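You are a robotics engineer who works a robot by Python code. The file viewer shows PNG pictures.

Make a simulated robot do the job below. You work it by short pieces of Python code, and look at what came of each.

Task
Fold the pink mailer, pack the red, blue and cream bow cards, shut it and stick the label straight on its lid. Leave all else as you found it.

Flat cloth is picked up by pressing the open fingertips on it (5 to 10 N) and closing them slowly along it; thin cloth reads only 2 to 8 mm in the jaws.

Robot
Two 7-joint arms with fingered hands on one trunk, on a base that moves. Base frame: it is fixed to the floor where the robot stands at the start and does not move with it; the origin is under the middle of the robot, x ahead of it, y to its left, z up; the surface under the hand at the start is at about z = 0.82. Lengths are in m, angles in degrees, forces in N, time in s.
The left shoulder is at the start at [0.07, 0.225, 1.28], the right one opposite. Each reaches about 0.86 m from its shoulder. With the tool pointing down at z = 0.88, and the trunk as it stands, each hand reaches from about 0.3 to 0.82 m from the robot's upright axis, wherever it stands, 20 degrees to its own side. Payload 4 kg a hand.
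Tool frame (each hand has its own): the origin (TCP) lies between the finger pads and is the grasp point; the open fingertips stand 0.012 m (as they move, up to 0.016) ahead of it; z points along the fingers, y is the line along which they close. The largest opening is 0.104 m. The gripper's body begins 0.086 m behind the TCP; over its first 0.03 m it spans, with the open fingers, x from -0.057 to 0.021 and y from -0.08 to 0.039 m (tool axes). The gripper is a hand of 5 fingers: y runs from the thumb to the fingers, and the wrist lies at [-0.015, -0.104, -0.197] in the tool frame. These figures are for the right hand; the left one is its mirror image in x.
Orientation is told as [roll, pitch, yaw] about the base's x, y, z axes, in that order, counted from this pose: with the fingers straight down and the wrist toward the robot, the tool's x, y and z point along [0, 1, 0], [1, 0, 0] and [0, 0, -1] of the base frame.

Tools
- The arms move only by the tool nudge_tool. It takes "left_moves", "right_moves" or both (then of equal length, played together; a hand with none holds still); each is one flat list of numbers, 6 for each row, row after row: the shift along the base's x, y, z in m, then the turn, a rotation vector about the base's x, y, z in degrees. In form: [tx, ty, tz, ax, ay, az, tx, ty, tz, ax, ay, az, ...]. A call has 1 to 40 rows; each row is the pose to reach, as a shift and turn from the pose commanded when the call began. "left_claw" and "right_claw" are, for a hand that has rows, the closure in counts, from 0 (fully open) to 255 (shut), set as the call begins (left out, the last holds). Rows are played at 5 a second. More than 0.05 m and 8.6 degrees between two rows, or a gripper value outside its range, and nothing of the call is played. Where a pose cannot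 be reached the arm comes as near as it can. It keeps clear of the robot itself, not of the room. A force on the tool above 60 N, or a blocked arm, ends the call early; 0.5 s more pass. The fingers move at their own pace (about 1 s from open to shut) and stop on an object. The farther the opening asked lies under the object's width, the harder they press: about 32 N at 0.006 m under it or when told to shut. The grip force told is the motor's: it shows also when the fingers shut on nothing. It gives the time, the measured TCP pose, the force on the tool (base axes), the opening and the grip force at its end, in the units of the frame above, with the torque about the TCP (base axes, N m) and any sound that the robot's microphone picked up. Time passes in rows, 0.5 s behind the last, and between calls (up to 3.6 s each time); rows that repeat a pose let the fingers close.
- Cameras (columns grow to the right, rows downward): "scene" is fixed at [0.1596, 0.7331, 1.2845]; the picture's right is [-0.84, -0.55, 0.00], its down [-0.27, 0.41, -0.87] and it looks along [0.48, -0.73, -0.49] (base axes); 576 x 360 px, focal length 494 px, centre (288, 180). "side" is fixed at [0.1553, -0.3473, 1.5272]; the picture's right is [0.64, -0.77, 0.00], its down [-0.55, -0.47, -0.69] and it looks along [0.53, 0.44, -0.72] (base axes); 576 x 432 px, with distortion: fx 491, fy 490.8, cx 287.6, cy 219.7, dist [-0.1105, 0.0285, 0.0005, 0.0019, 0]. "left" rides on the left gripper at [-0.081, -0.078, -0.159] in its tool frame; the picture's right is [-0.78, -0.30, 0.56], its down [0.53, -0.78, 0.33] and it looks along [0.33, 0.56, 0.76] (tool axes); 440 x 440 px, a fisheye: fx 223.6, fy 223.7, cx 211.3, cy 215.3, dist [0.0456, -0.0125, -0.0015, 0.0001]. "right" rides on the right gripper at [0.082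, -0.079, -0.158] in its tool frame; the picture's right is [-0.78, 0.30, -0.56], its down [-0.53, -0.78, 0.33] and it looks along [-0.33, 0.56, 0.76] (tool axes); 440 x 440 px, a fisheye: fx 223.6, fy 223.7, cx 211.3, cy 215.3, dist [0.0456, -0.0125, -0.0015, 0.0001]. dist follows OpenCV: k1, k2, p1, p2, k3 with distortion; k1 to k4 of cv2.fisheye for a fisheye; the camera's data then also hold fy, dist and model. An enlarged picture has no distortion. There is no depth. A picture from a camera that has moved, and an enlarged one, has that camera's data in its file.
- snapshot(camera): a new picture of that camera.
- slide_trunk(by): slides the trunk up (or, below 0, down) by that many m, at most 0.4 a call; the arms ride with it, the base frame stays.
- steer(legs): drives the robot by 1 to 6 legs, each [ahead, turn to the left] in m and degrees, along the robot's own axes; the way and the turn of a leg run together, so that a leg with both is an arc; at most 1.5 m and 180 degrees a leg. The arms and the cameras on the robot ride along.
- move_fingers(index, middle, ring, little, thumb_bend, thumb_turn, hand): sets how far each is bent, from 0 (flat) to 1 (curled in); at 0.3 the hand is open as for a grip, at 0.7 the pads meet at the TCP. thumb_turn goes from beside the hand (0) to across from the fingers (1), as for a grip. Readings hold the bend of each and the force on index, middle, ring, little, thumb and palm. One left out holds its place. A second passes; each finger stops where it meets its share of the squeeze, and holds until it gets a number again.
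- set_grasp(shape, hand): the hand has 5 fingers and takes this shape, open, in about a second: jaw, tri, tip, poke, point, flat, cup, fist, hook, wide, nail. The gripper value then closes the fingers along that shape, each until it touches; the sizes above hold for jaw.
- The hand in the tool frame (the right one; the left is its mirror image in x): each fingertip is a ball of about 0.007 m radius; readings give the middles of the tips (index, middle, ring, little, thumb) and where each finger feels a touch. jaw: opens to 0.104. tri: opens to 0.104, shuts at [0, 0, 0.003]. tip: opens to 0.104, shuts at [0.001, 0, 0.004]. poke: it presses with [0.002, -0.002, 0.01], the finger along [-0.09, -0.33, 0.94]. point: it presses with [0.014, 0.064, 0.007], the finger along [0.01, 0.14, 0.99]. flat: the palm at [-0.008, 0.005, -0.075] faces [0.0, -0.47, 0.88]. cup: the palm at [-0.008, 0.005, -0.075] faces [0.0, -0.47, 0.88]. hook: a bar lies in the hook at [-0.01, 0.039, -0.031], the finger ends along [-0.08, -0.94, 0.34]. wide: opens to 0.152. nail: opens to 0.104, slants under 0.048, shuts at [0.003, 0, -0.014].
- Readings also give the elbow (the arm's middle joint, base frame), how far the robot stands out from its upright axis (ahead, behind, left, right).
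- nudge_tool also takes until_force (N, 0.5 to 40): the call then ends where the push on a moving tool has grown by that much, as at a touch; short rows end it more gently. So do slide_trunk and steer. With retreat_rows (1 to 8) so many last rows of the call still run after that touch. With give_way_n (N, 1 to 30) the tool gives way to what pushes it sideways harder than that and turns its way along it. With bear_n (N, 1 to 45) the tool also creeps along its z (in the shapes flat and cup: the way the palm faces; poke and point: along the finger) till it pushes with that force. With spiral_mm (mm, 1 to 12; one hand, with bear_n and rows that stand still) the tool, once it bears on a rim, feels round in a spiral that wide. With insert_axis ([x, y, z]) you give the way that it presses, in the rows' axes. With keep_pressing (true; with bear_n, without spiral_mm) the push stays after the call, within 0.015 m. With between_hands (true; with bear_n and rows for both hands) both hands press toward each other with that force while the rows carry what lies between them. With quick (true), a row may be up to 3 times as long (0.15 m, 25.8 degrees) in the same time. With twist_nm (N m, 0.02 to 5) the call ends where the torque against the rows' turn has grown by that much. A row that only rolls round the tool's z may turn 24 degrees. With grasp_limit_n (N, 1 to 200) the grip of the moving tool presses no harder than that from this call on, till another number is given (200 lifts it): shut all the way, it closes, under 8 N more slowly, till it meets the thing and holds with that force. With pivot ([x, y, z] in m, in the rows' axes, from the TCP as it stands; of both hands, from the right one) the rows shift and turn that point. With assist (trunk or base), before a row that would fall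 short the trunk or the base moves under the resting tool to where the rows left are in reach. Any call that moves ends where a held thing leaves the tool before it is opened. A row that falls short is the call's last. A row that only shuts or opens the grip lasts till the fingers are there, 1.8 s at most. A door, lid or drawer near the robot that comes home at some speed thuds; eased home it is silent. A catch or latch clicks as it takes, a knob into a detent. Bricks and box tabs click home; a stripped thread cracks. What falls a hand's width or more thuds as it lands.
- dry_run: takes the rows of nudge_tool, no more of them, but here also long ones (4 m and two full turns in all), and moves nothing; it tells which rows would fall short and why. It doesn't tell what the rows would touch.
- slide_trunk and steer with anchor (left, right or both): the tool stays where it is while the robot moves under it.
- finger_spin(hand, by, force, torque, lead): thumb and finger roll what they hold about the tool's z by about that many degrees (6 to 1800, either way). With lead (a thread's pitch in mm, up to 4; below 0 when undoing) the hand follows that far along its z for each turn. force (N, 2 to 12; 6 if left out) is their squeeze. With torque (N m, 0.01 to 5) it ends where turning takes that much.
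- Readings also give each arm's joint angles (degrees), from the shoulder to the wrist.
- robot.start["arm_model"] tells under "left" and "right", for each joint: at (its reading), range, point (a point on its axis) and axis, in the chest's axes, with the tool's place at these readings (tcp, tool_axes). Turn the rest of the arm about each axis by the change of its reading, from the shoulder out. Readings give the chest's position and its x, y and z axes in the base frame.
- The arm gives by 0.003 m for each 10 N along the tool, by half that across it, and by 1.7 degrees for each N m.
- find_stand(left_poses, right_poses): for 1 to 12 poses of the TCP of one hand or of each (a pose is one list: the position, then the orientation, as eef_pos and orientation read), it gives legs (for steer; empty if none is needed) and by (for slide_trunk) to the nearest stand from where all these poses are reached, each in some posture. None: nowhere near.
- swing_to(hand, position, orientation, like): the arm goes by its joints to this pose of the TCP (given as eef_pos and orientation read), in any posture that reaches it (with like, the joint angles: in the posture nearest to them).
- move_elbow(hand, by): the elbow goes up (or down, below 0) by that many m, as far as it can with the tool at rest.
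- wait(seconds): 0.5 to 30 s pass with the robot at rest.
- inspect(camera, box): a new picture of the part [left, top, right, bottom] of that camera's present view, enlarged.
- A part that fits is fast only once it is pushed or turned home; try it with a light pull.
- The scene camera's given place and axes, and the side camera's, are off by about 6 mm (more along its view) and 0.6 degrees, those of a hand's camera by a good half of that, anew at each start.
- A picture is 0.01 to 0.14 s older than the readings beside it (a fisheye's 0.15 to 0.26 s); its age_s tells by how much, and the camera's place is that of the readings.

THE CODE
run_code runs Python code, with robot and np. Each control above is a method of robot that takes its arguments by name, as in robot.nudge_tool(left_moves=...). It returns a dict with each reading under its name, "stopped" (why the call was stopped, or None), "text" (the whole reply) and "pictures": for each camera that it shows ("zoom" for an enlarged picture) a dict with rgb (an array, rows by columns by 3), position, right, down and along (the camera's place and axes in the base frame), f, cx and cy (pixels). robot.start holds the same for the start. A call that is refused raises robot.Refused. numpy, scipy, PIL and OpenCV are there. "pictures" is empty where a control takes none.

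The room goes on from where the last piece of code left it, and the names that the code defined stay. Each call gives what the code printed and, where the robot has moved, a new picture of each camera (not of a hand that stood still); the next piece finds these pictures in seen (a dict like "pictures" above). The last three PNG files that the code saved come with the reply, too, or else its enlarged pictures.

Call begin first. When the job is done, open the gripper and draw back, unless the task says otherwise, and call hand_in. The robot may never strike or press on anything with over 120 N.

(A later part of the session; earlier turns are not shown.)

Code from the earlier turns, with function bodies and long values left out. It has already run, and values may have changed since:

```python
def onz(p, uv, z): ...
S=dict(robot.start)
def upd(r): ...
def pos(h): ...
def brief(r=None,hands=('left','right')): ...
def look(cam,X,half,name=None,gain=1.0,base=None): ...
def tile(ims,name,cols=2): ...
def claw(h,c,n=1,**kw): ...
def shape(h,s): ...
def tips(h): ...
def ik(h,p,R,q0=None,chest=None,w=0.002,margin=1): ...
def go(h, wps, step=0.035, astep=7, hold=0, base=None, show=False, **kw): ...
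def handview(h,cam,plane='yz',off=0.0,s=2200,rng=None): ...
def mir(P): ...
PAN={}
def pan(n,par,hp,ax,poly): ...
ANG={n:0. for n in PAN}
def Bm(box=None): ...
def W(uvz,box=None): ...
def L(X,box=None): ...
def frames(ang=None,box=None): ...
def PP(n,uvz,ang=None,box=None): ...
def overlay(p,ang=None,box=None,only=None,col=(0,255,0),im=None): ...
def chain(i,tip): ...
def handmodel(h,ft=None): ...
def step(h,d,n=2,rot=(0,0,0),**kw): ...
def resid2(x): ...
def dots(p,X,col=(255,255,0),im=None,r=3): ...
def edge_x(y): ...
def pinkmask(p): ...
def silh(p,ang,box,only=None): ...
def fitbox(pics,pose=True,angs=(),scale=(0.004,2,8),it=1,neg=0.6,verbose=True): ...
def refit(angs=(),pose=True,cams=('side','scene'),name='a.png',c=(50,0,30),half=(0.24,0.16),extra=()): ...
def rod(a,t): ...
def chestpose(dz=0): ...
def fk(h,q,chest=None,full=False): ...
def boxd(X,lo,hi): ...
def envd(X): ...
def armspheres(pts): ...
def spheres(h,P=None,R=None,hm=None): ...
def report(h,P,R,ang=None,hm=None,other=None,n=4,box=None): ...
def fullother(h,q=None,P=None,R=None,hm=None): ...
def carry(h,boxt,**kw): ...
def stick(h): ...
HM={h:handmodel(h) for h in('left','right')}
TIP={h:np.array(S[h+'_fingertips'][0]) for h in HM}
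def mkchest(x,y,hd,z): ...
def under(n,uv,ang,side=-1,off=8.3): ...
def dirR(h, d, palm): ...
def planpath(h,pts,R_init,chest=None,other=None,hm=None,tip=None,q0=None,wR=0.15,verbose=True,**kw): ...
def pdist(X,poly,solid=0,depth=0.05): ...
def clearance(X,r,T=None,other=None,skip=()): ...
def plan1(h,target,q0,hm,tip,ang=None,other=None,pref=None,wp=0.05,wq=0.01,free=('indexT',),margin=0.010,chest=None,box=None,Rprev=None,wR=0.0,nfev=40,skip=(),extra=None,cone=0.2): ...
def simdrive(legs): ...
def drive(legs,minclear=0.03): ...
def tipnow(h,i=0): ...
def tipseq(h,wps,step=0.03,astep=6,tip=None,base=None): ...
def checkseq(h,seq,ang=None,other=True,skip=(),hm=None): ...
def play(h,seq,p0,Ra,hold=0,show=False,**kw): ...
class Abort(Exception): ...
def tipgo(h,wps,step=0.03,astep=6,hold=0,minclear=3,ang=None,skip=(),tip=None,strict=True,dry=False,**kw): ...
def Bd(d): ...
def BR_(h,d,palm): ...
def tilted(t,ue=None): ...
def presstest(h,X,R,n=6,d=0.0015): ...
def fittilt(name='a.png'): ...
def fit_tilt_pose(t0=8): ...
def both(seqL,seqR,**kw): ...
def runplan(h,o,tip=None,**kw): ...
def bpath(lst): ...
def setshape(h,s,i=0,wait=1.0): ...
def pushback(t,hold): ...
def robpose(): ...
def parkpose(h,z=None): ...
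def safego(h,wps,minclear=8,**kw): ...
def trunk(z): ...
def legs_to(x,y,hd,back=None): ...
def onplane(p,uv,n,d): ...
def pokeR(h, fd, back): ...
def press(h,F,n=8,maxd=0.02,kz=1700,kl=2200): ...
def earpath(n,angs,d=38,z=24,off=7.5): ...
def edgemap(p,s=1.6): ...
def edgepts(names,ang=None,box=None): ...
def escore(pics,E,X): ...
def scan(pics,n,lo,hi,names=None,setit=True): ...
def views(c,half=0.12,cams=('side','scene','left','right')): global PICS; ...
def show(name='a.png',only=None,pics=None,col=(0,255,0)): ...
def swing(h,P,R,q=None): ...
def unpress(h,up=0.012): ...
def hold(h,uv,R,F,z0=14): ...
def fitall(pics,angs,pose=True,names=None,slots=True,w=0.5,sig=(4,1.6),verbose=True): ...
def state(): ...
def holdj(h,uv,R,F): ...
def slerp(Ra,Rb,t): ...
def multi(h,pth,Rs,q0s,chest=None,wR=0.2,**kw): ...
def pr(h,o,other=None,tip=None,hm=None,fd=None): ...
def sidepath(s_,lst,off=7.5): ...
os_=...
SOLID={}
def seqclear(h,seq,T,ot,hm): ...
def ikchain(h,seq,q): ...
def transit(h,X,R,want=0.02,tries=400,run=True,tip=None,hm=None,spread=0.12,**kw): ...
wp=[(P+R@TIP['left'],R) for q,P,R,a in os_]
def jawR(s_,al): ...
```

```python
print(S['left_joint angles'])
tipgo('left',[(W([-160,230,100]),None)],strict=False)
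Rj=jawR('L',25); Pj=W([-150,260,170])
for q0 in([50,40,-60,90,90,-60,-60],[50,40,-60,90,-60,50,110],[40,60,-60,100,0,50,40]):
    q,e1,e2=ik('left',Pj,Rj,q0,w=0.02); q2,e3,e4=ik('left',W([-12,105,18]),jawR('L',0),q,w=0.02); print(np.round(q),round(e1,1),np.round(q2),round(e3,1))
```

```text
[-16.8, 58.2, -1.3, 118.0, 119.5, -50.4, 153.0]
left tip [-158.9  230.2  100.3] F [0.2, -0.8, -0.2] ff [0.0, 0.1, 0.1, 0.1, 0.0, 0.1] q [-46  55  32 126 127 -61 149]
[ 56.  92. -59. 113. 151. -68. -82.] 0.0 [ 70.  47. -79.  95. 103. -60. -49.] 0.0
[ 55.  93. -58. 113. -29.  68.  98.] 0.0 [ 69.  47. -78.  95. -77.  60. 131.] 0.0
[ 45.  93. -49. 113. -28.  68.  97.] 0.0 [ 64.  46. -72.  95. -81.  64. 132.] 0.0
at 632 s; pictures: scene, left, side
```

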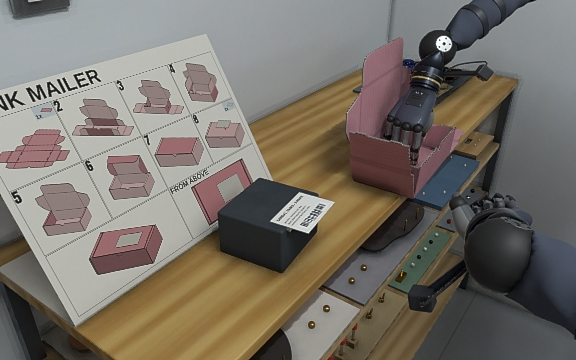

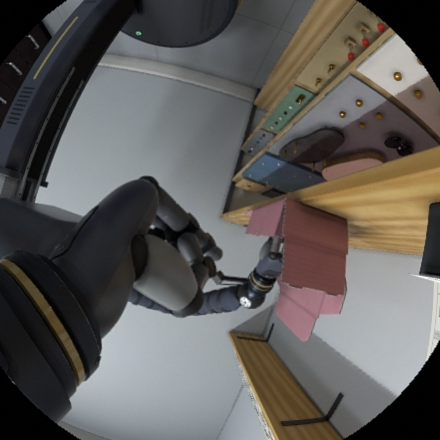

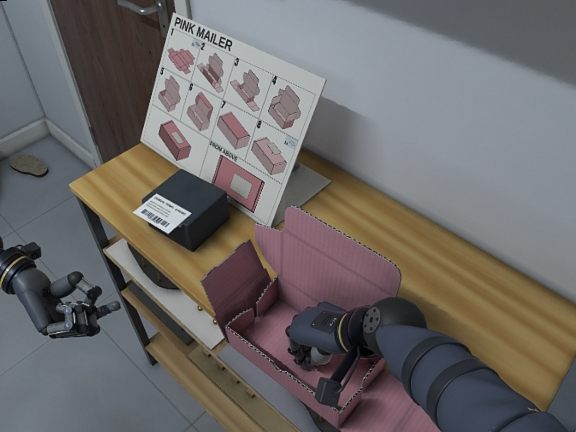

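```python
def swingcheck(h,q1,q0=None):
    q0=np.array(S[h+'_joint angles']) if q0 is None else q0; hm=handmodel(h); T=frames(); ot=fullother('left' if h=='right' else 'right'); worst={}
    sv_=dict(SOLID); SOLID.clear(); Ps=[]
    for t in np.linspace(0,1,30):
        q=q0+(np.asarray(q1)-q0)*t; P,R,J=fk(h,q,full=True); X,r,_=spheres(h,P,R,hm); A,ra=armspheres(J); Ps.append(P)
        for k,v in clearance(np.r_[X,A],np.r_[r,ra],T,ot).items():
            k='box' if k in PAN else k; worst[k]=min(worst.get(k,9),round(float(v.min()),3))
    SOLID.update(sv_); Ps=np.array(Ps); print(worst,'dev',np.linalg.norm(Ps-np.linspace(Ps[0],Ps[-1],30),axis=1).max().round(3)); return min(worst.values())
def safeswing(h,P,R,q0,minclear=0.04):
    q,e1,e2=ik(h,P,R,q0,w=0.02,margin=5); print(np.round(q),round(e1,1),round(e2,1))
    if e1>1 or swingcheck(h,q)<minclear: raise Abort('swing')
    return swing(h,P,R,q)
safeswing('left',W([-170,300,170]),Rj,[45,80,-50,113,120,-68,-60])
```

```text
[ 51.  99. -58. 111. 156. -73. -90.] 0.0 0.0
{'table': 0.131, 'block': 0.086, 'board': 0.275, 'cards': 0.543, 'wall': 0.48, 'shelf': 0.346, 'box': 0.09, 'other': 0.213} dev 0.109
swing None [50.2, 99.4, -57.7, 111.0, 156.3, -72.2, -90.5] [-0.0038, 0.4087, 1.1736]
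at 637 s; pictures: scene, left, side
```

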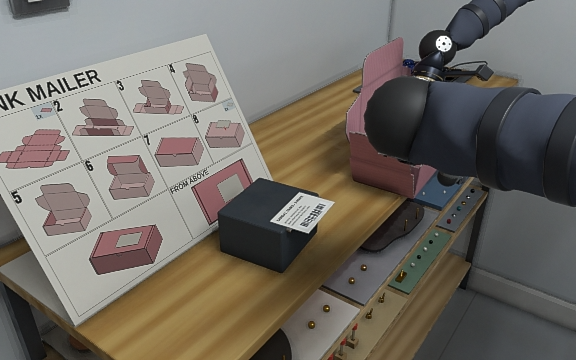

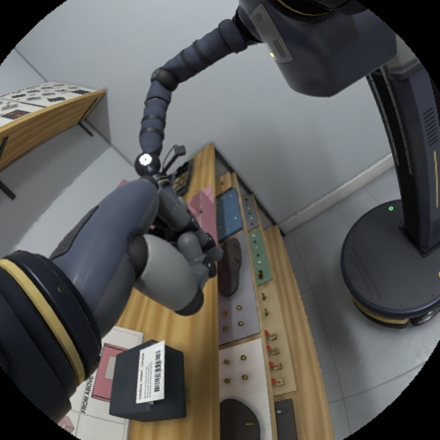

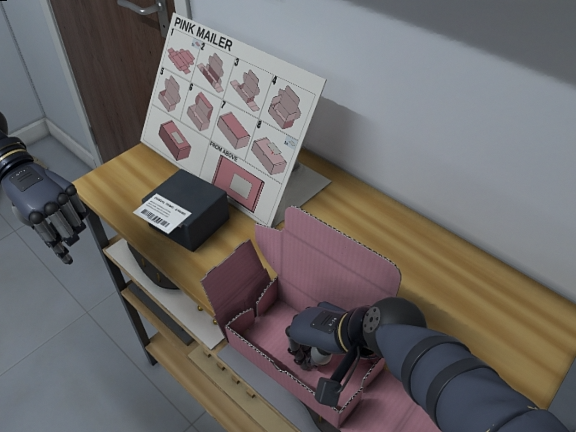

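```python
shape('left','jaw'); upd(robot.wait(seconds=2)); JT={}
for c_ in(115,150,195,230,115):
    claw('left',c_,7,grasp_limit_n=14); JT[c_]=np.array(S['left_fingertips']); print(c_,S['left_opening'],S['left_fingertips'])
HM['left']=handmodel('left'); TIP['left']=np.zeros(3)
def jtips(h,c):
    ks=sorted(JT); a=np.array([JT[k] for k in ks]); ft=np.array([[np.interp(c,ks,a[:,i,j]) for j in range(3)] for i in range(5)])
    if h=='right': ft[:,0]*=-1
    return ft
def rollpose(s_,sl,phi,c,al,r=47,u0=-12,off=7.3):
    h='left' if s_=='L' else 'right'; sg=1 if s_=='L' else -1
    a={'S'+s_:sl,'P'+s_:phi/2,'I'+s_:phi/2}; ft=jtips(h,c); R=jawR(s_,al)
    X=under('I'+s_,(u0+11,sg*(178+r)),a,off=off); P=X-R@ft[1]
    return P,R,a,ft
ROLL=[(60,0,115,25),(75,0,115,25),(90,0,115,25),(90,25,115,25),(90,50,115,25),(90,75,115,25),(90,100,115,25),(90,115,128,20),(90,130,147,15),(90,145,170,10),(90,160,196,5),(90,180,232,0)]
for sl,phi,c_,al in ROLL:
    P,R,a,ft=rollpose('L',sl,phi,c_,al); print(phi,'mid',np.round(L(P+R@ft[1])),'thumb',np.round(L(P+R@ft[4])),report('left',P,R,a,handmodel('left',ft),fullother('right'),n=7))
```

```text
115 0.0571 [[-0.0068, 0.0358, 0.0036], [0.0106, 0.0355, 0.0043], [0.0271, 0.0377, 0.0001], [0.0429, 0.0375, -0.0119], [-0.0001, -0.0362, 0.0032]]
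150 0.0423 [[-0.0061, 0.0279, 0.0043], [0.0111, 0.0287, 0.0035], [0.0268, 0.0291, 0.0009], [0.0426, 0.0306, -0.012], [0.0002, -0.0288, 0.003]]
195 0.0249 [[-0.0059, 0.0189, 0.0046], [0.0112, 0.0184, 0.0035], [0.0275, 0.0207, 0.0003], [0.0434, 0.0226, -0.0121], [0.0007, -0.0205, 0.003]]
230 0.0103 [[-0.007, 0.0123, 0.0041], [0.0112, 0.0124, 0.0044], [0.0268, 0.0126, 0.0013], [0.0427, 0.014, -0.0118], [0.0003, -0.013, 0.0024]]
115 0.0568 [[-0.0067, 0.035, 0.0034], [0.0108, 0.0356, 0.0032], [0.0278, 0.0364, 0.0], [0.0422, 0.0381, -0.0121], [-0.0004, -0.0363, 0.0024]]
0 mid [ -1. 173.  98.] thumb [-12. 238.  68.] index2-IL -8; ring2-IL -8; middle2-IL -6; littleT-IL -4; ringT-IL -2; little2-IL -1; middleT-IL -1
0 mid [ -1. 145. 111.] thumb [-12. 211.  81.] middle2-IL -8; ring2-IL -8; index2-IL -6; ringT-IL -1; middleT-IL -1; littleT-IL -0; indexT-IL -0
0 mid [ -1. 115. 117.] thumb [-12. 181.  87.] middle2-IL -5; ring2-IL -4; index2-IL -3; middleT-IL -1; indexT-IL -0; ringT-IL -0; littleT-IL 4
25 mid [ -1.  93. 116.] thumb [-12. 159.  86.] middleT-IL -1; indexT-IL -0; middle2-IL -0; index2-IL 1; ringT-IL 1; ring2-IL 1; littleT-IL 9
50 mid [ -1.  74. 105.] thumb [-12. 139.  76.] indexT-IL -1; middleT-IL -1; ringT-IL 2; middle2-IL 2; index2-IL 3; ring2-IL 5
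75 mid [-1. 61. 88.] thumb [-12. 126.  58.] indexT-IL -1; middleT-IL -1; ringT-IL 3; middle2-IL 4; index2-IL 5; ring2-IL 8; thumbT-SL 9
100 mid [-1. 55. 67.] thumb [-12. 121.  37.] indexT-IL -1; middleT-IL -1; ringT-IL 2; thumbT-SL 4; index2-IL 5; middle2-IL 5; ring2-IL 8
115 mid [-1. 57. 54.] thumb [-12. 120.  32.] indexT-IL -2; middleT-IL -1; ringT-IL 2; thumbT-SL 3; index2-IL 4; middle2-IL 5; ring2-IL 8
130 mid [-1. 61. 42.] thumb [-12. 118.  27.] indexT-IL -2; middleT-IL -1; ringT-IL 1; thumbT-SL 1; index2-IL 4; middle2-IL 5; ring2-IL 7
145 mid [-1. 69. 31.] thumb [-12. 117.  23.] indexT-IL -1; middleT-IL -1; thumbT-SL 0; ringT-IL 2; index2-IL 4; middle2-IL 5; thumb2-SL 7
160 mid [-1. 79. 23.] thumb [-12. 117.  20.] middleT-IL -1; indexT-IL -0; thumbT-SL 0; ringT-IL 2; index2-IL 4; middle2-IL 5; thumb2-SL 6
180 mid [-1. 94. 16.] thumb [-12. 120.  18.] indexT-FL -1; middleT-FL -1; indexT-IL -1; middleT-IL -1; ringT-IL -0; ringT-BL 1; littleT-IL 1
at 651 s; pictures: scene, left, side
```

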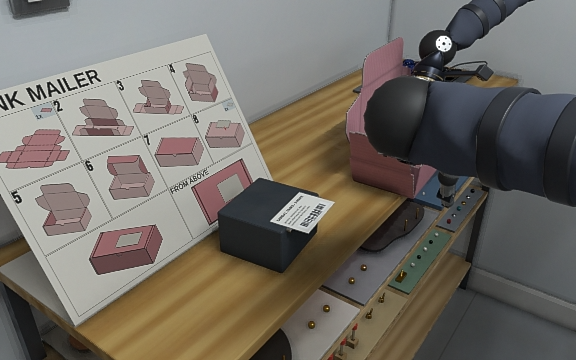

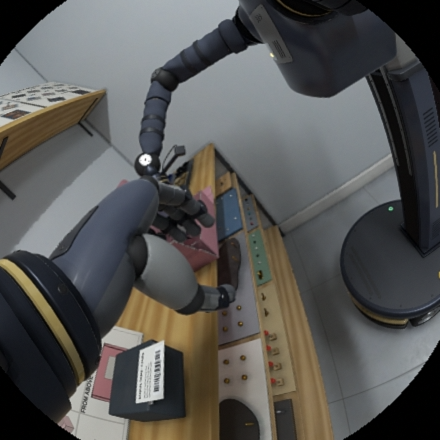

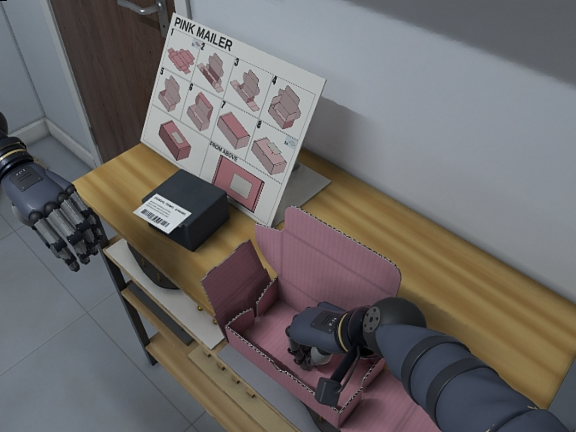

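```python
RP=[rollpose('L',*a) for a in ROLL]
P,R,a,ft=RP[0]
transit('left',P+Bd([0,0.02,0.0]),R)
tipgo('left',[(P,R) for P,R,a,ft in RP[:7]],0.008,4,minclear=None); brief(None,('right',))
ANG.update(SL=90,PL=50,IL=50)
views((0,90,60),0.07,('side','right','scene','left')); show(only=('SL','PL','IL'))
tile([look(c,W([-57,102,64]),0.025,gain=1.5) for c in('side','left','scene','right')],'b.png')
```

```text
left tip [-17.6 192.3  97.2] F [1.2, 1.0, -0.1] ff [0.0, 0.1, 0.0, 0.0, 0.0, 0.0] q [ 56  63 -59  85 136 -72 -81]
left tip [-19.   55.2  66.4] F [-0.6, 1.2, 1.3] ff [0.1, 1.4, 0.0, 0.0, 0.1, 0.0] q [ 56  51 -65  92 126 -56 -71]
t=657.7 stopped=None
 right p=[0.4453, -0.1475, 0.8336] o=[-0.2, -0.1, 90.3] F=[-0.2, -1.5, 15.9] open=0.0 ff=[0.1, 0.0, 0.0, 0.1, 0.0, 0.0]
at 658 s; pictures: scene, left, side, a.png, b.png
```

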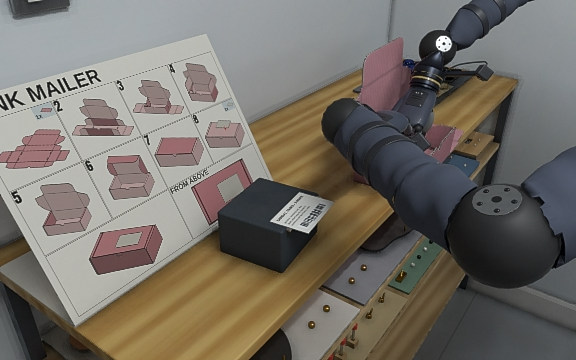

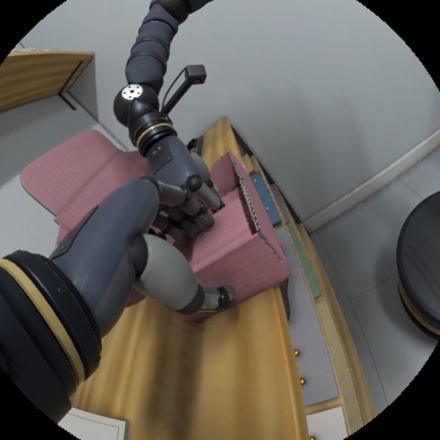

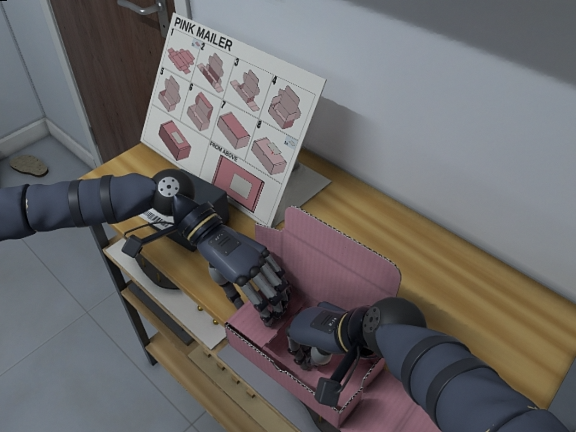

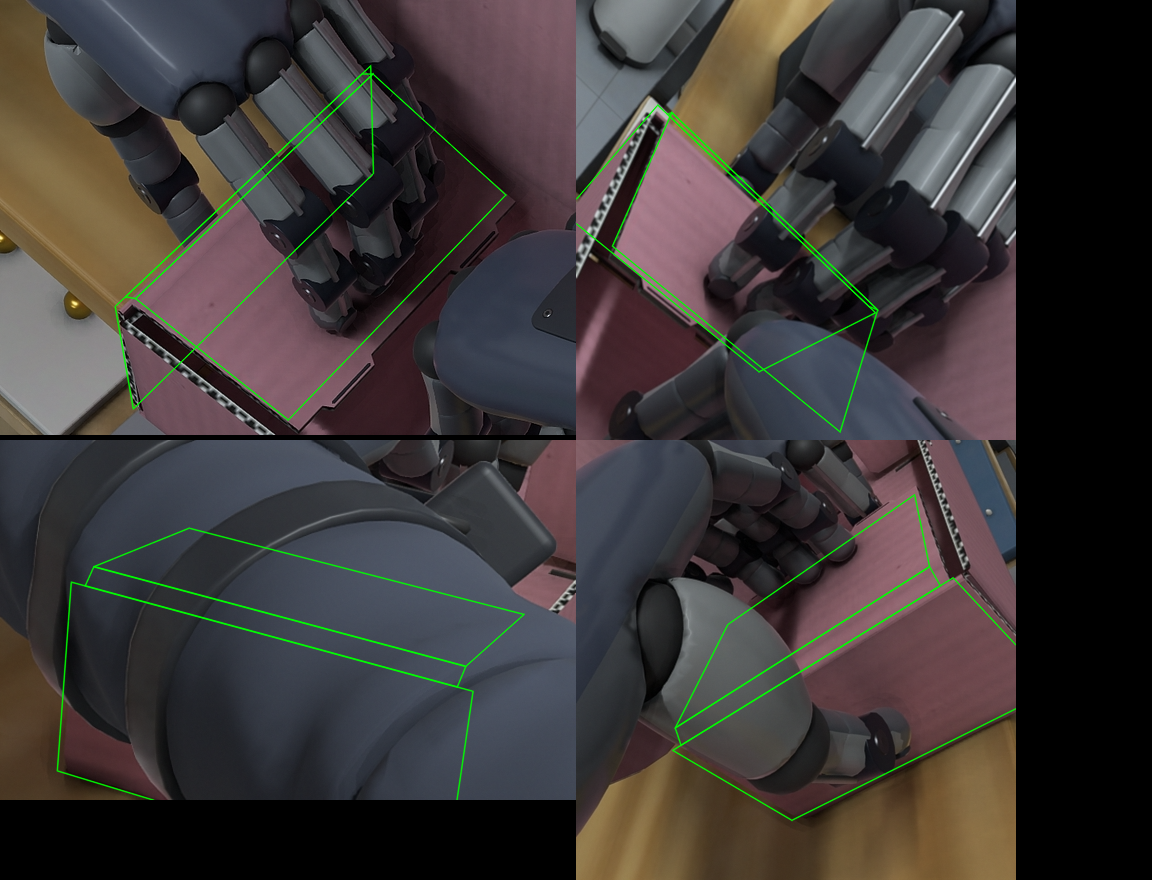

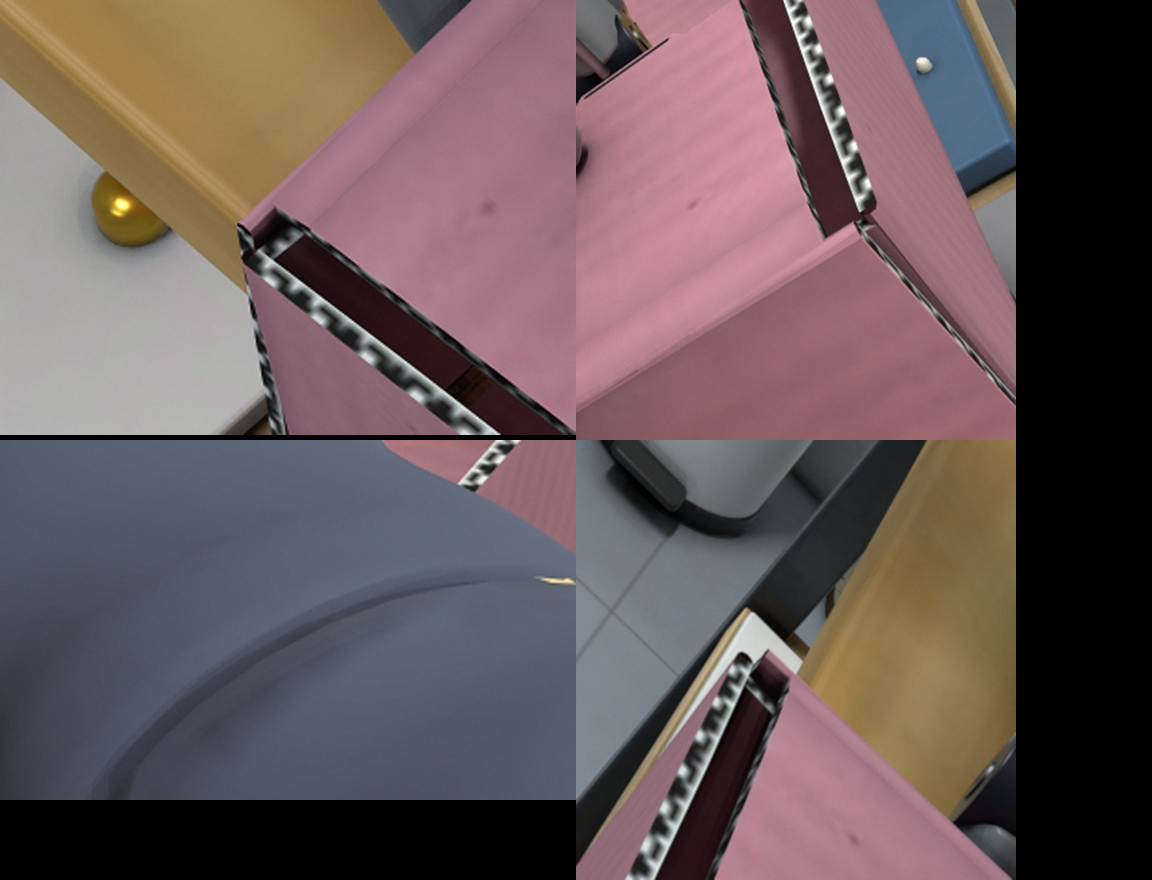

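```python
def rollpose(s_,sl,phi,c,al,r=47,u0=-12,off=7.3):
    h='left' if s_=='L' else 'right'; sg=1 if s_=='L' else -1
    pl=min(phi*0.8,90); a={'S'+s_:sl,'P'+s_:pl,'I'+s_:phi-pl}; ft=jtips(h,c); R=jawR(s_,al)
    X=under('I'+s_,(u0+11,sg*(178+r)),a,off=off); P=X-R@ft[1]
    return P,R,a,ft
def rollstep(s_,args):
    h='left' if s_=='L' else 'right'
    P,R,a,ft=rollpose(s_,*args)
    r=tipgo(h,[(P,R)],0.005,3,minclear=None,hold=1,**{h+'_claw':int(args[2])})
    print('   phi',args[1],'mid',np.round(L(tips(h)[1]),1),'thumb',np.round(L(tips(h)[4]),1),'open',S[h+'_opening']); brief(r,()); ANG.update(a); return r
for a in[(90,115,125,20),(90,130,143,15),(90,145,168,10),(90,158,192,5)]: r=rollstep('L',a)
views((0,90,40),0.07,('side','right')); show(only=('SL','PL','IL'))
```

```text
left tip [-17.6  53.9  50.8] F [0.1, -0.7, 1.2] ff [0.4, 0.9, 0.0, 0.1, 0.0, 0.0] q [ 59  50 -68  92 120 -55 -66]
   phi 115 mid [-0.5 54.6 51.5] thumb [-11.4 119.5  28.3] open 0.0525
t=658.8 stopped=None
   > left joints allow a turn about the tool's z of: [130.0, -30.0]
left tip [-16.4  60.4  38.6] F [2.3, -1.2, 1.7] ff [1.4, 0.8, 0.0, 0.0, 0.0, 0.0] q [ 61  49 -70  93 115 -56 -62]
   phi 130 mid [ 0.8 60.5 38.4] thumb [-10.9 119.6  23.7] open 0.0448
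t=659.9 stopped=None
   > left joints allow a turn about the tool's z of: [140.0, -190.0]
left tip [-17.6  70.8  27.5] F [1.1, 1.0, 0.8] ff [1.7, 0.6, 0.0, 0.0, 4.1, 0.1] q [ 64  49 -73  94 110 -57 -56]
   phi 145 mid [ 0.2 70.  27.7] thumb [-11.  112.7  21.4] open 0.0305
t=661.1 stopped=None
   > left joints allow a turn about the tool's z of: [140.0, -190.0]
left tip [-17.8  77.3  21.8] F [1.0, 2.8, 3.3] ff [3.8, 1.0, 0.1, 0.0, 6.4, 0.0] q [ 66  48 -75  95 106 -59 -52]
   phi 158 mid [ 0.3 76.4 22.4] thumb [-11.8 112.1  20.8] open 0.0265
t=662.3 stopped=None
   > left joints allow a turn about the tool's z of: [140.0, -190.0]
at 662 s; pictures: scene, left, side, a.png
```

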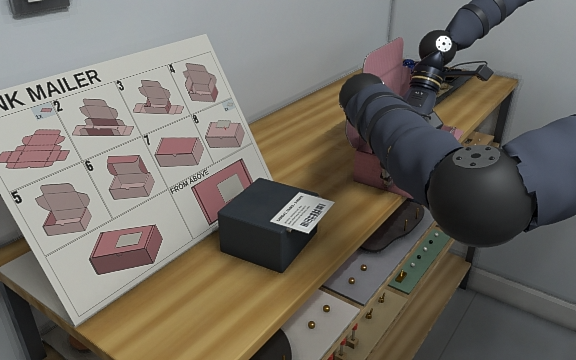

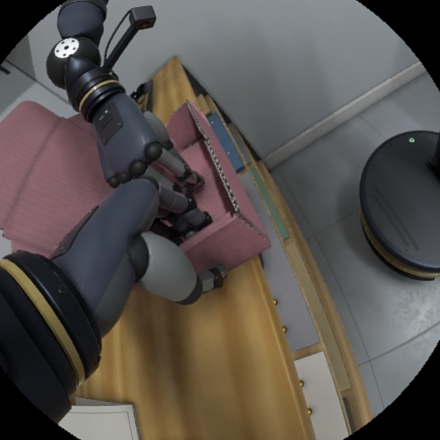

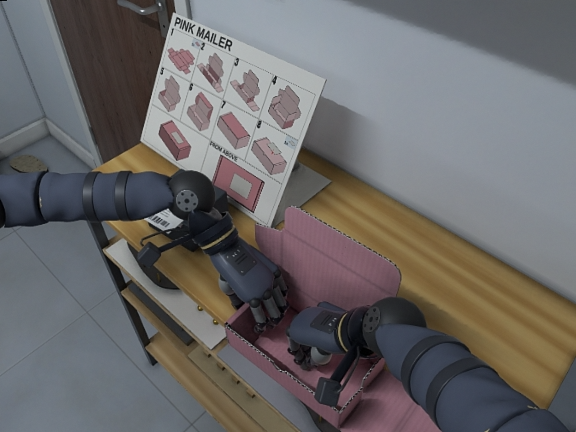

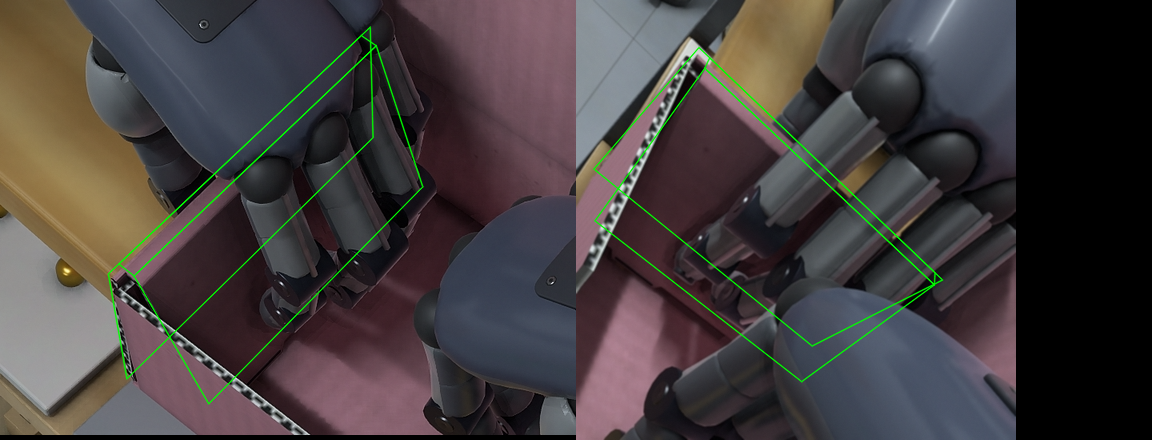

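```python
for a in[(90,168,212,2),(90,180,232,0)]: r=rollstep('L',a)
r=claw('left',255,6,grasp_limit_n=16); print(r['text'])
print(np.round(L(tips('left')),1))
views((0,95,30),0.07,('side','right')); show(only=('SL','PL','IL'))
```

```text
left tip [-17.9  78.1  20.9] F [2.9, -1.2, 5.1] ff [8.3, 4.0, 0.2, 0.0, 9.6, 0.1] q [ 68  47 -76  95 104 -60 -50]
   phi 168 mid [-0.4 77.8 20.3] thumb [-12.1 112.5  20.5] open 0.0257
t=663.2 stopped=None
   > left joints allow a turn about the tool's z of: [140.0, -190.0]
left tip [-18.6  80.9  20.3] F [5.2, -9.5, 7.9] ff [11.6, 6.5, 1.1, 0.1, 6.8, 0.0] q [ 68  47 -77  96 102 -61 -48]
   phi 180 mid [-1.6 80.9 20.8] thumb [-12.9 114.5  23.2] open 0.0244
t=664.0 stopped=None
   > left joints allow a turn about the tool's z of: [140.0, -190.0]
t: 665.4
left_eef_pos: [0.4389, -0.0272, 0.8465]
left_orientation: [0.4, -0.5, -89.8]
left_wrist_force: [3.6, -8.3, 8.0]
left_mean force: [3.42, -9.22, 7.88]
left_torque: [-0.25, -0.03, -0.04]
left_opening: 0.0249
left_grasp_force: 16.1
left_shape: jaw
left_bend: [0.6, 0.6, 0.6, 0.64, 0.63, 1.0]
left_finger forces: [12.0, 6.9, 1.6, 0.1, 9.2, 0.0]
left_fingertips: [[-0.0056, 0.0211, 0.0044], [0.0114, 0.021, 0.0035], [0.0275, 0.02, -0.0003], [0.0427, 0.0169, -0.0117], [0.0001, -0.0125, 0.0012]]
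left_touch: [[-0.0064, 0.0168, 0.0052], [0.0111, 0.0154, 0.0045], [0.0276, 0.0148, 0.0023], -, [-0.0007, -0.0072, 0.0006]]
left_joint angles: [68.1, 47.2, -76.8, 95.8, 102.1, -60.8, -48.3]
left_elbow: [0.2342, 0.301, 1.0538]
right_eef_pos: [0.4441, -0.1467, 0.8343]
right_orientation: [-0.3, -0.3, 90.2]
right_wrist_force: [-0.4, 1.5, 15.1]
right_mean force: [-0.42, 1.51, 15.82]
right_torque: [0.11, 0.11, 0.01]
right_opening: 0.0
right_grasp_force: 14.7
right_shape: jaw
right_bend: [0.71, 0.71, 0.71, 0.71, 0.7, 1.0]
right_finger forces: [0.0, 0.0, 0.0, 0.0, 0.1, 0.0]
right_fingertips: [[0.0072, 0.0046, 0.0027], [-0.0113, 0.003, 0.0036], [-0.0281, 0.003, 0.0009], [-0.0418, 0.0065, -0.0119], [-0.0013, 0.0023, 0.0007]]
right_joint angles: [99.6, 18.8, -124.8, 85.3, -39.8, 32.4, 121.1]
right_elbow: [0.3005, -0.469, 1.1797]
left joints allow a turn about the tool's z of: [140.0, -190.0]
trunk travel left (down, up): [-0.635, 0.305]
robot x, y, heading: [-0.0721, -0.141, -2.0]
stands out: [0.592, 0.27, 0.527, 0.396]
chest position: [-0.076, -0.1425, 1.1404]
chest axes: [[0.9993, -0.0364, 0.0018], [0.0364, 0.9993, 0.0013], [-0.0018, -0.0012, 1.0]]
[[-19.1  81.1  20.2]
 [ -2.1  81.2  21.3]
 [ 14.   82.2  25.2]
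 [ 29.1  85.4  36.6]
 [-13.4 114.7  23.2]]
at 665 s; pictures: scene, left, side, a.png
```

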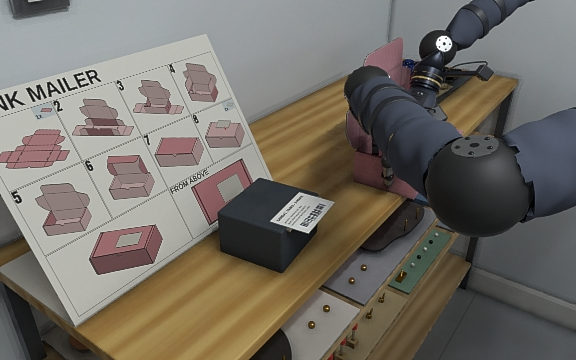

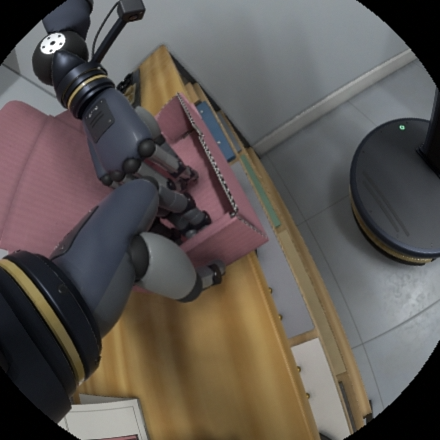

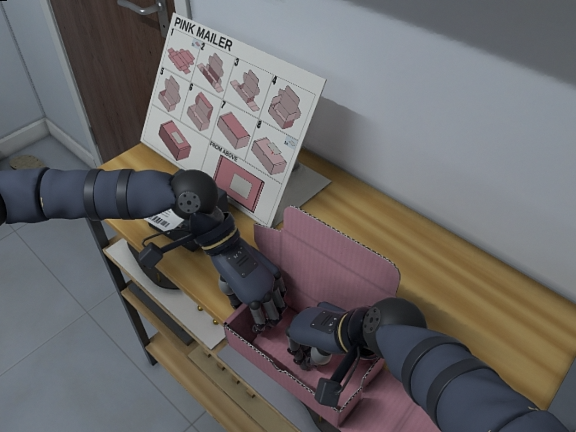

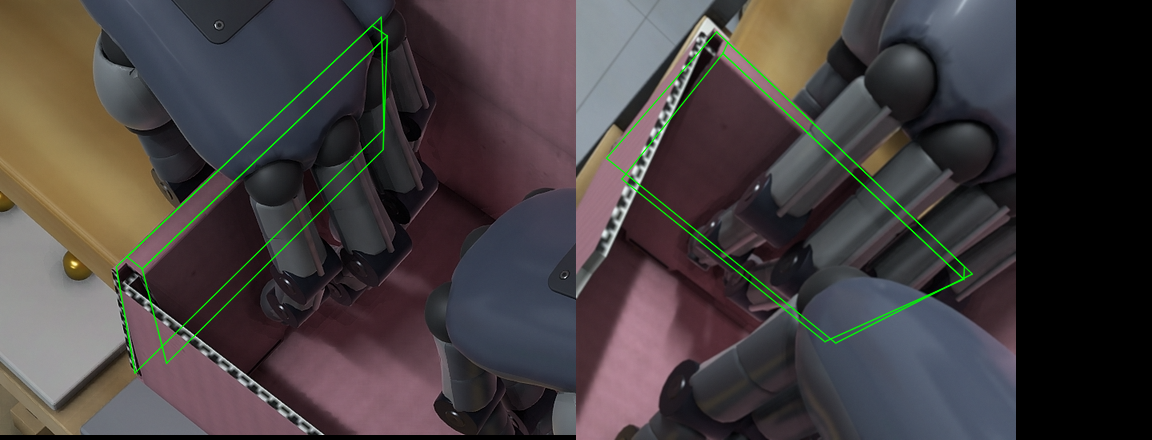

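```python
ims=[look('right',W([-30,85,3]),0.03,gain=2.2),look('right',W([-55,100,62]),0.015,gain=1.5),look('side',W([-25,85,5]),0.03,gain=2.0),look('left',W([-55,102,62]),0.015,gain=1.3)]
PICS=ims; tile(ims,'a.png')
print(L(onz(ims[0],[[220,220]],0.823)))
```

```text
[[-29.6234  88.6488   1.    ]]
at 665 s; pictures: a.png
```

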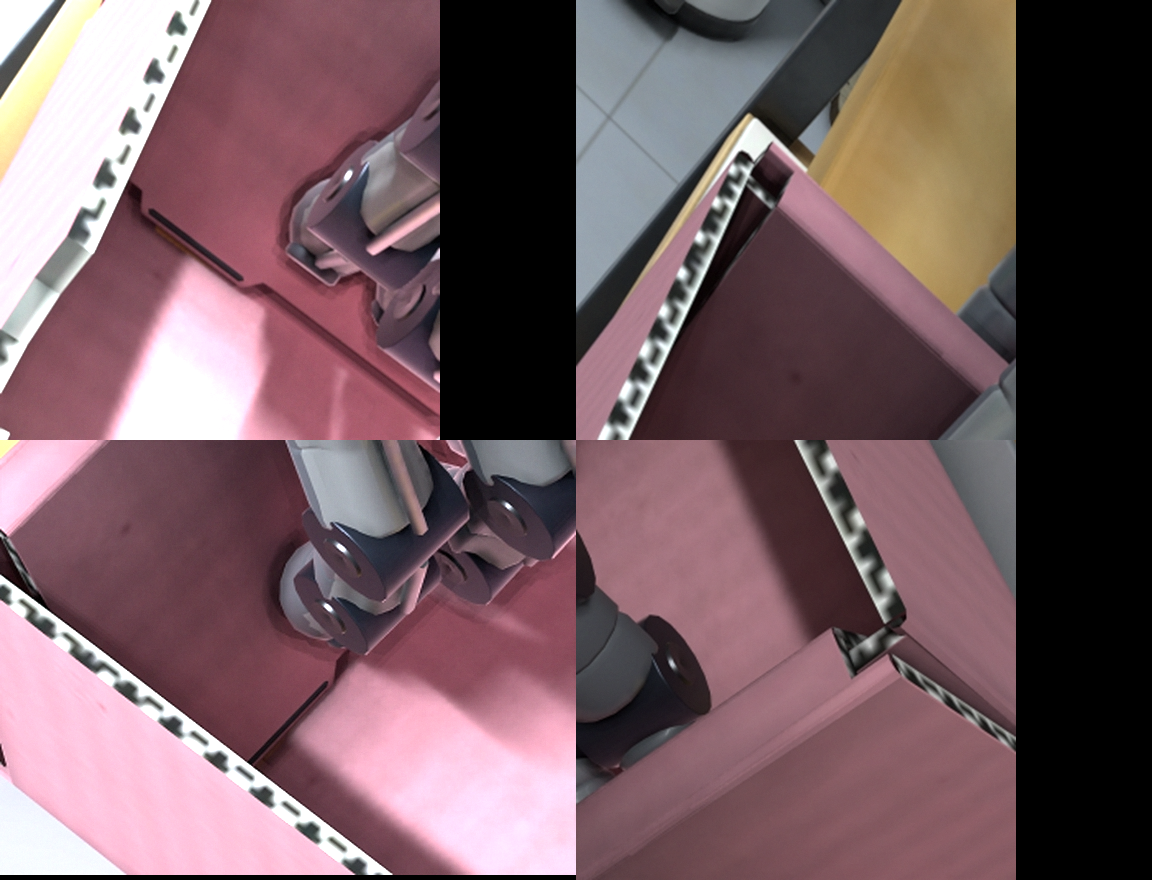

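```python
def st(h,r=None):
    print(h,'mid',np.round(L(tips(h)[1]),1),'thumb',np.round(L(tips(h)[4]),1),'open',S[h+'_opening'],'F',S.get(h+'_mean force'),S[h+'_finger forces'])
    if r is not None:
        for l in r['text'].split('\n'):
            if not any(l.startswith(x) for x in('t:','left','right','trunk travel','robot x','stands out','chest ')): print('   >',l)
r=step('left',[0.001,-0.002,0.003],3); st('left',r)
r=step('left',[0,0,0.0025],3); st('left',r)
r=claw('left',255,6,grasp_limit_n=26); st('left',r)
tile([look('right',W([-30,85,3]),0.03,gain=2.2),look('side',W([-25,85,5]),0.03,gain=2.0)],'a.png')
```

```text
left mid [-1.9 81.3 21.7] thumb [-13.3 115.1  22.8] open 0.0245 F [1.77, -8.67, 3.49] [11.0, 6.1, 1.7, 0.0, 8.5, 0.1]
left mid [-2.  81.3 21.3] thumb [-13.4 115.1  22.6] open 0.0237 F [1.86, -8.09, 0.3] [10.1, 5.5, 1.4, 0.1, 8.4, 0.1]
left mid [-2.3 94.3 22.3] thumb [-13.7 113.   23.5] open 0.0115 F [1.4, -1.32, -0.07] [10.7, 5.9, 1.0, 0.9, 20.2, 0.1]
at 668 s; pictures: scene, left, side, a.png
```

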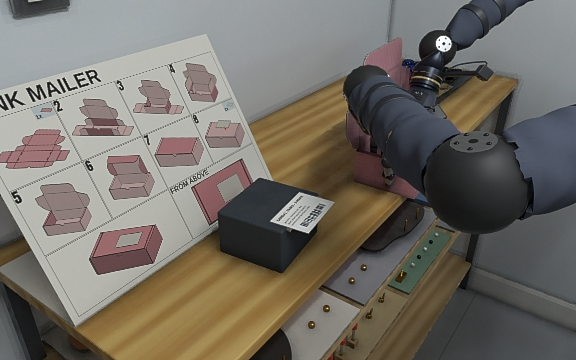

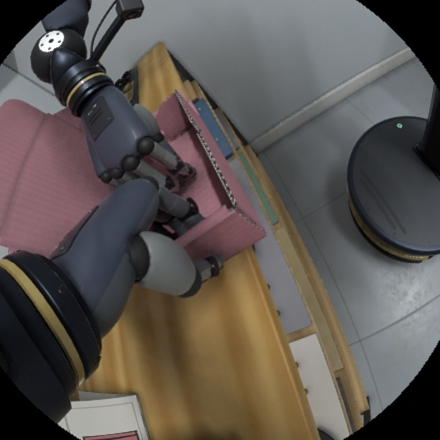

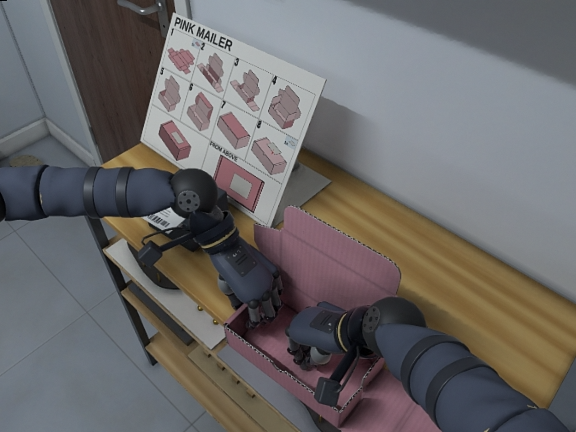

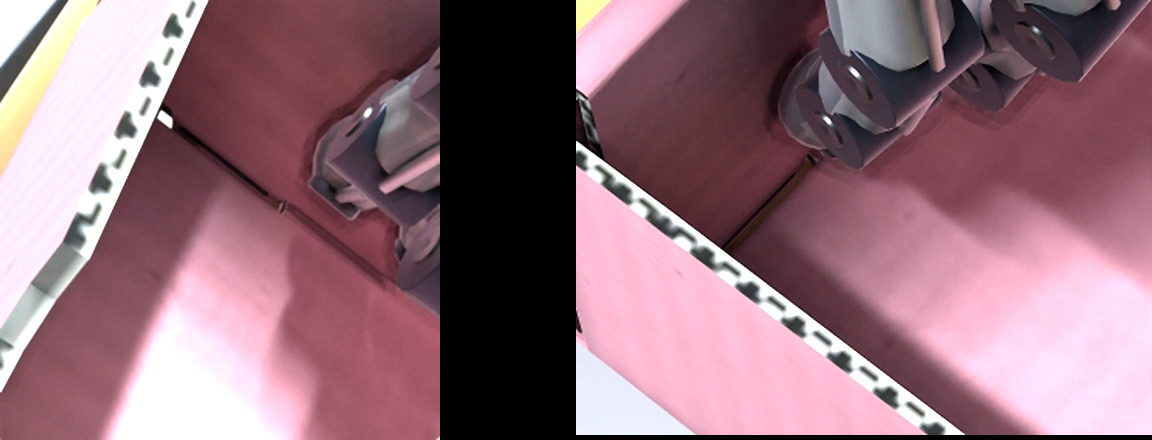

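```python
print([k for k in r if 'sound' in k or 'mic' in k], r['text'][-300:])
r=step('left',[0,0,-0.003],3); st('left',r)
r=upd(robot.wait(seconds=5)); st('left',r)
r=step('left',[0,0,0.002],2)
r=claw('left',170,6); st('left',r)
tipgo('left',[(pos('left')+Bd([0,0,0.085]),None)],0.012,minclear=None)
ANG.update(SL=90,PL=90,IL=90)
views((0,80,40),0.1,('side','right','left')); fitall(PICS,('F','B','SL')); show()
tile([look('right',W([-30,98,3]),0.025,gain=2.2),look('right',W([30,98,3]),0.025,gain=2.2),look('side',W([0,100,30]),0.06,gain=1.7)],'b.png')
```

```text
[] out the tool's z of: [140.0, -190.0]
trunk travel left (down, up): [-0.635, 0.305]
robot x, y, heading: [-0.0721, -0.141, -2.0]
stands out: [0.592, 0.27, 0.528, 0.394]
chest position: [-0.074, -0.1408, 1.1405]
chest axes: [[0.9993, -0.0363, 0.0014], [0.0363, 0.9993, -0.0003], [-0.0014, 0.0003, 1.0]]
left mid [-2.4 95.1 20.5] thumb [-13.5 112.8  23.4] open 0.0097 F [-1.2, 2.05, 3.63] [10.4, 6.7, 0.9, 1.1, 21.0, 0.1]
left mid [-3.2 93.8 21.7] thumb [-13.5 112.7  22.1] open 0.0096 F [-1.35, 1.17, 3.4] [9.7, 7.1, 1.9, 1.3, 20.8, 0.0]
left mid [-2.8 81.8 21.1] thumb [-13.9 131.3  22.1] open 0.0354 F [-0.36, -0.59, 0.66] [0.1, 0.0, 0.0, 0.1, 0.1, 0.0]
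   > heard: click, click
left tip [-19.   81.9 106.2] F [-0.3, -0.4, -0.1] ff [0.0, 0.1, 0.1, 0.0, 0.0, 0.1] q [ 78  48 -75  98 107 -68 -42]
BOX [ 0.4516 -0.1305  0.822 ] 0.89 edge u -41.0 {'F': 87.6, 'B': 88.5, 'BL': 93.4, 'BR': 95.7, 'FL': 96.2, 'FR': 87.9, 'lid': -2.0, 'T': 2.0, 'SL': 90.2, 'PL': 90.0, 'IL': 90.0}
at 679 s; pictures: scene, left, side, a.png, b.png
```

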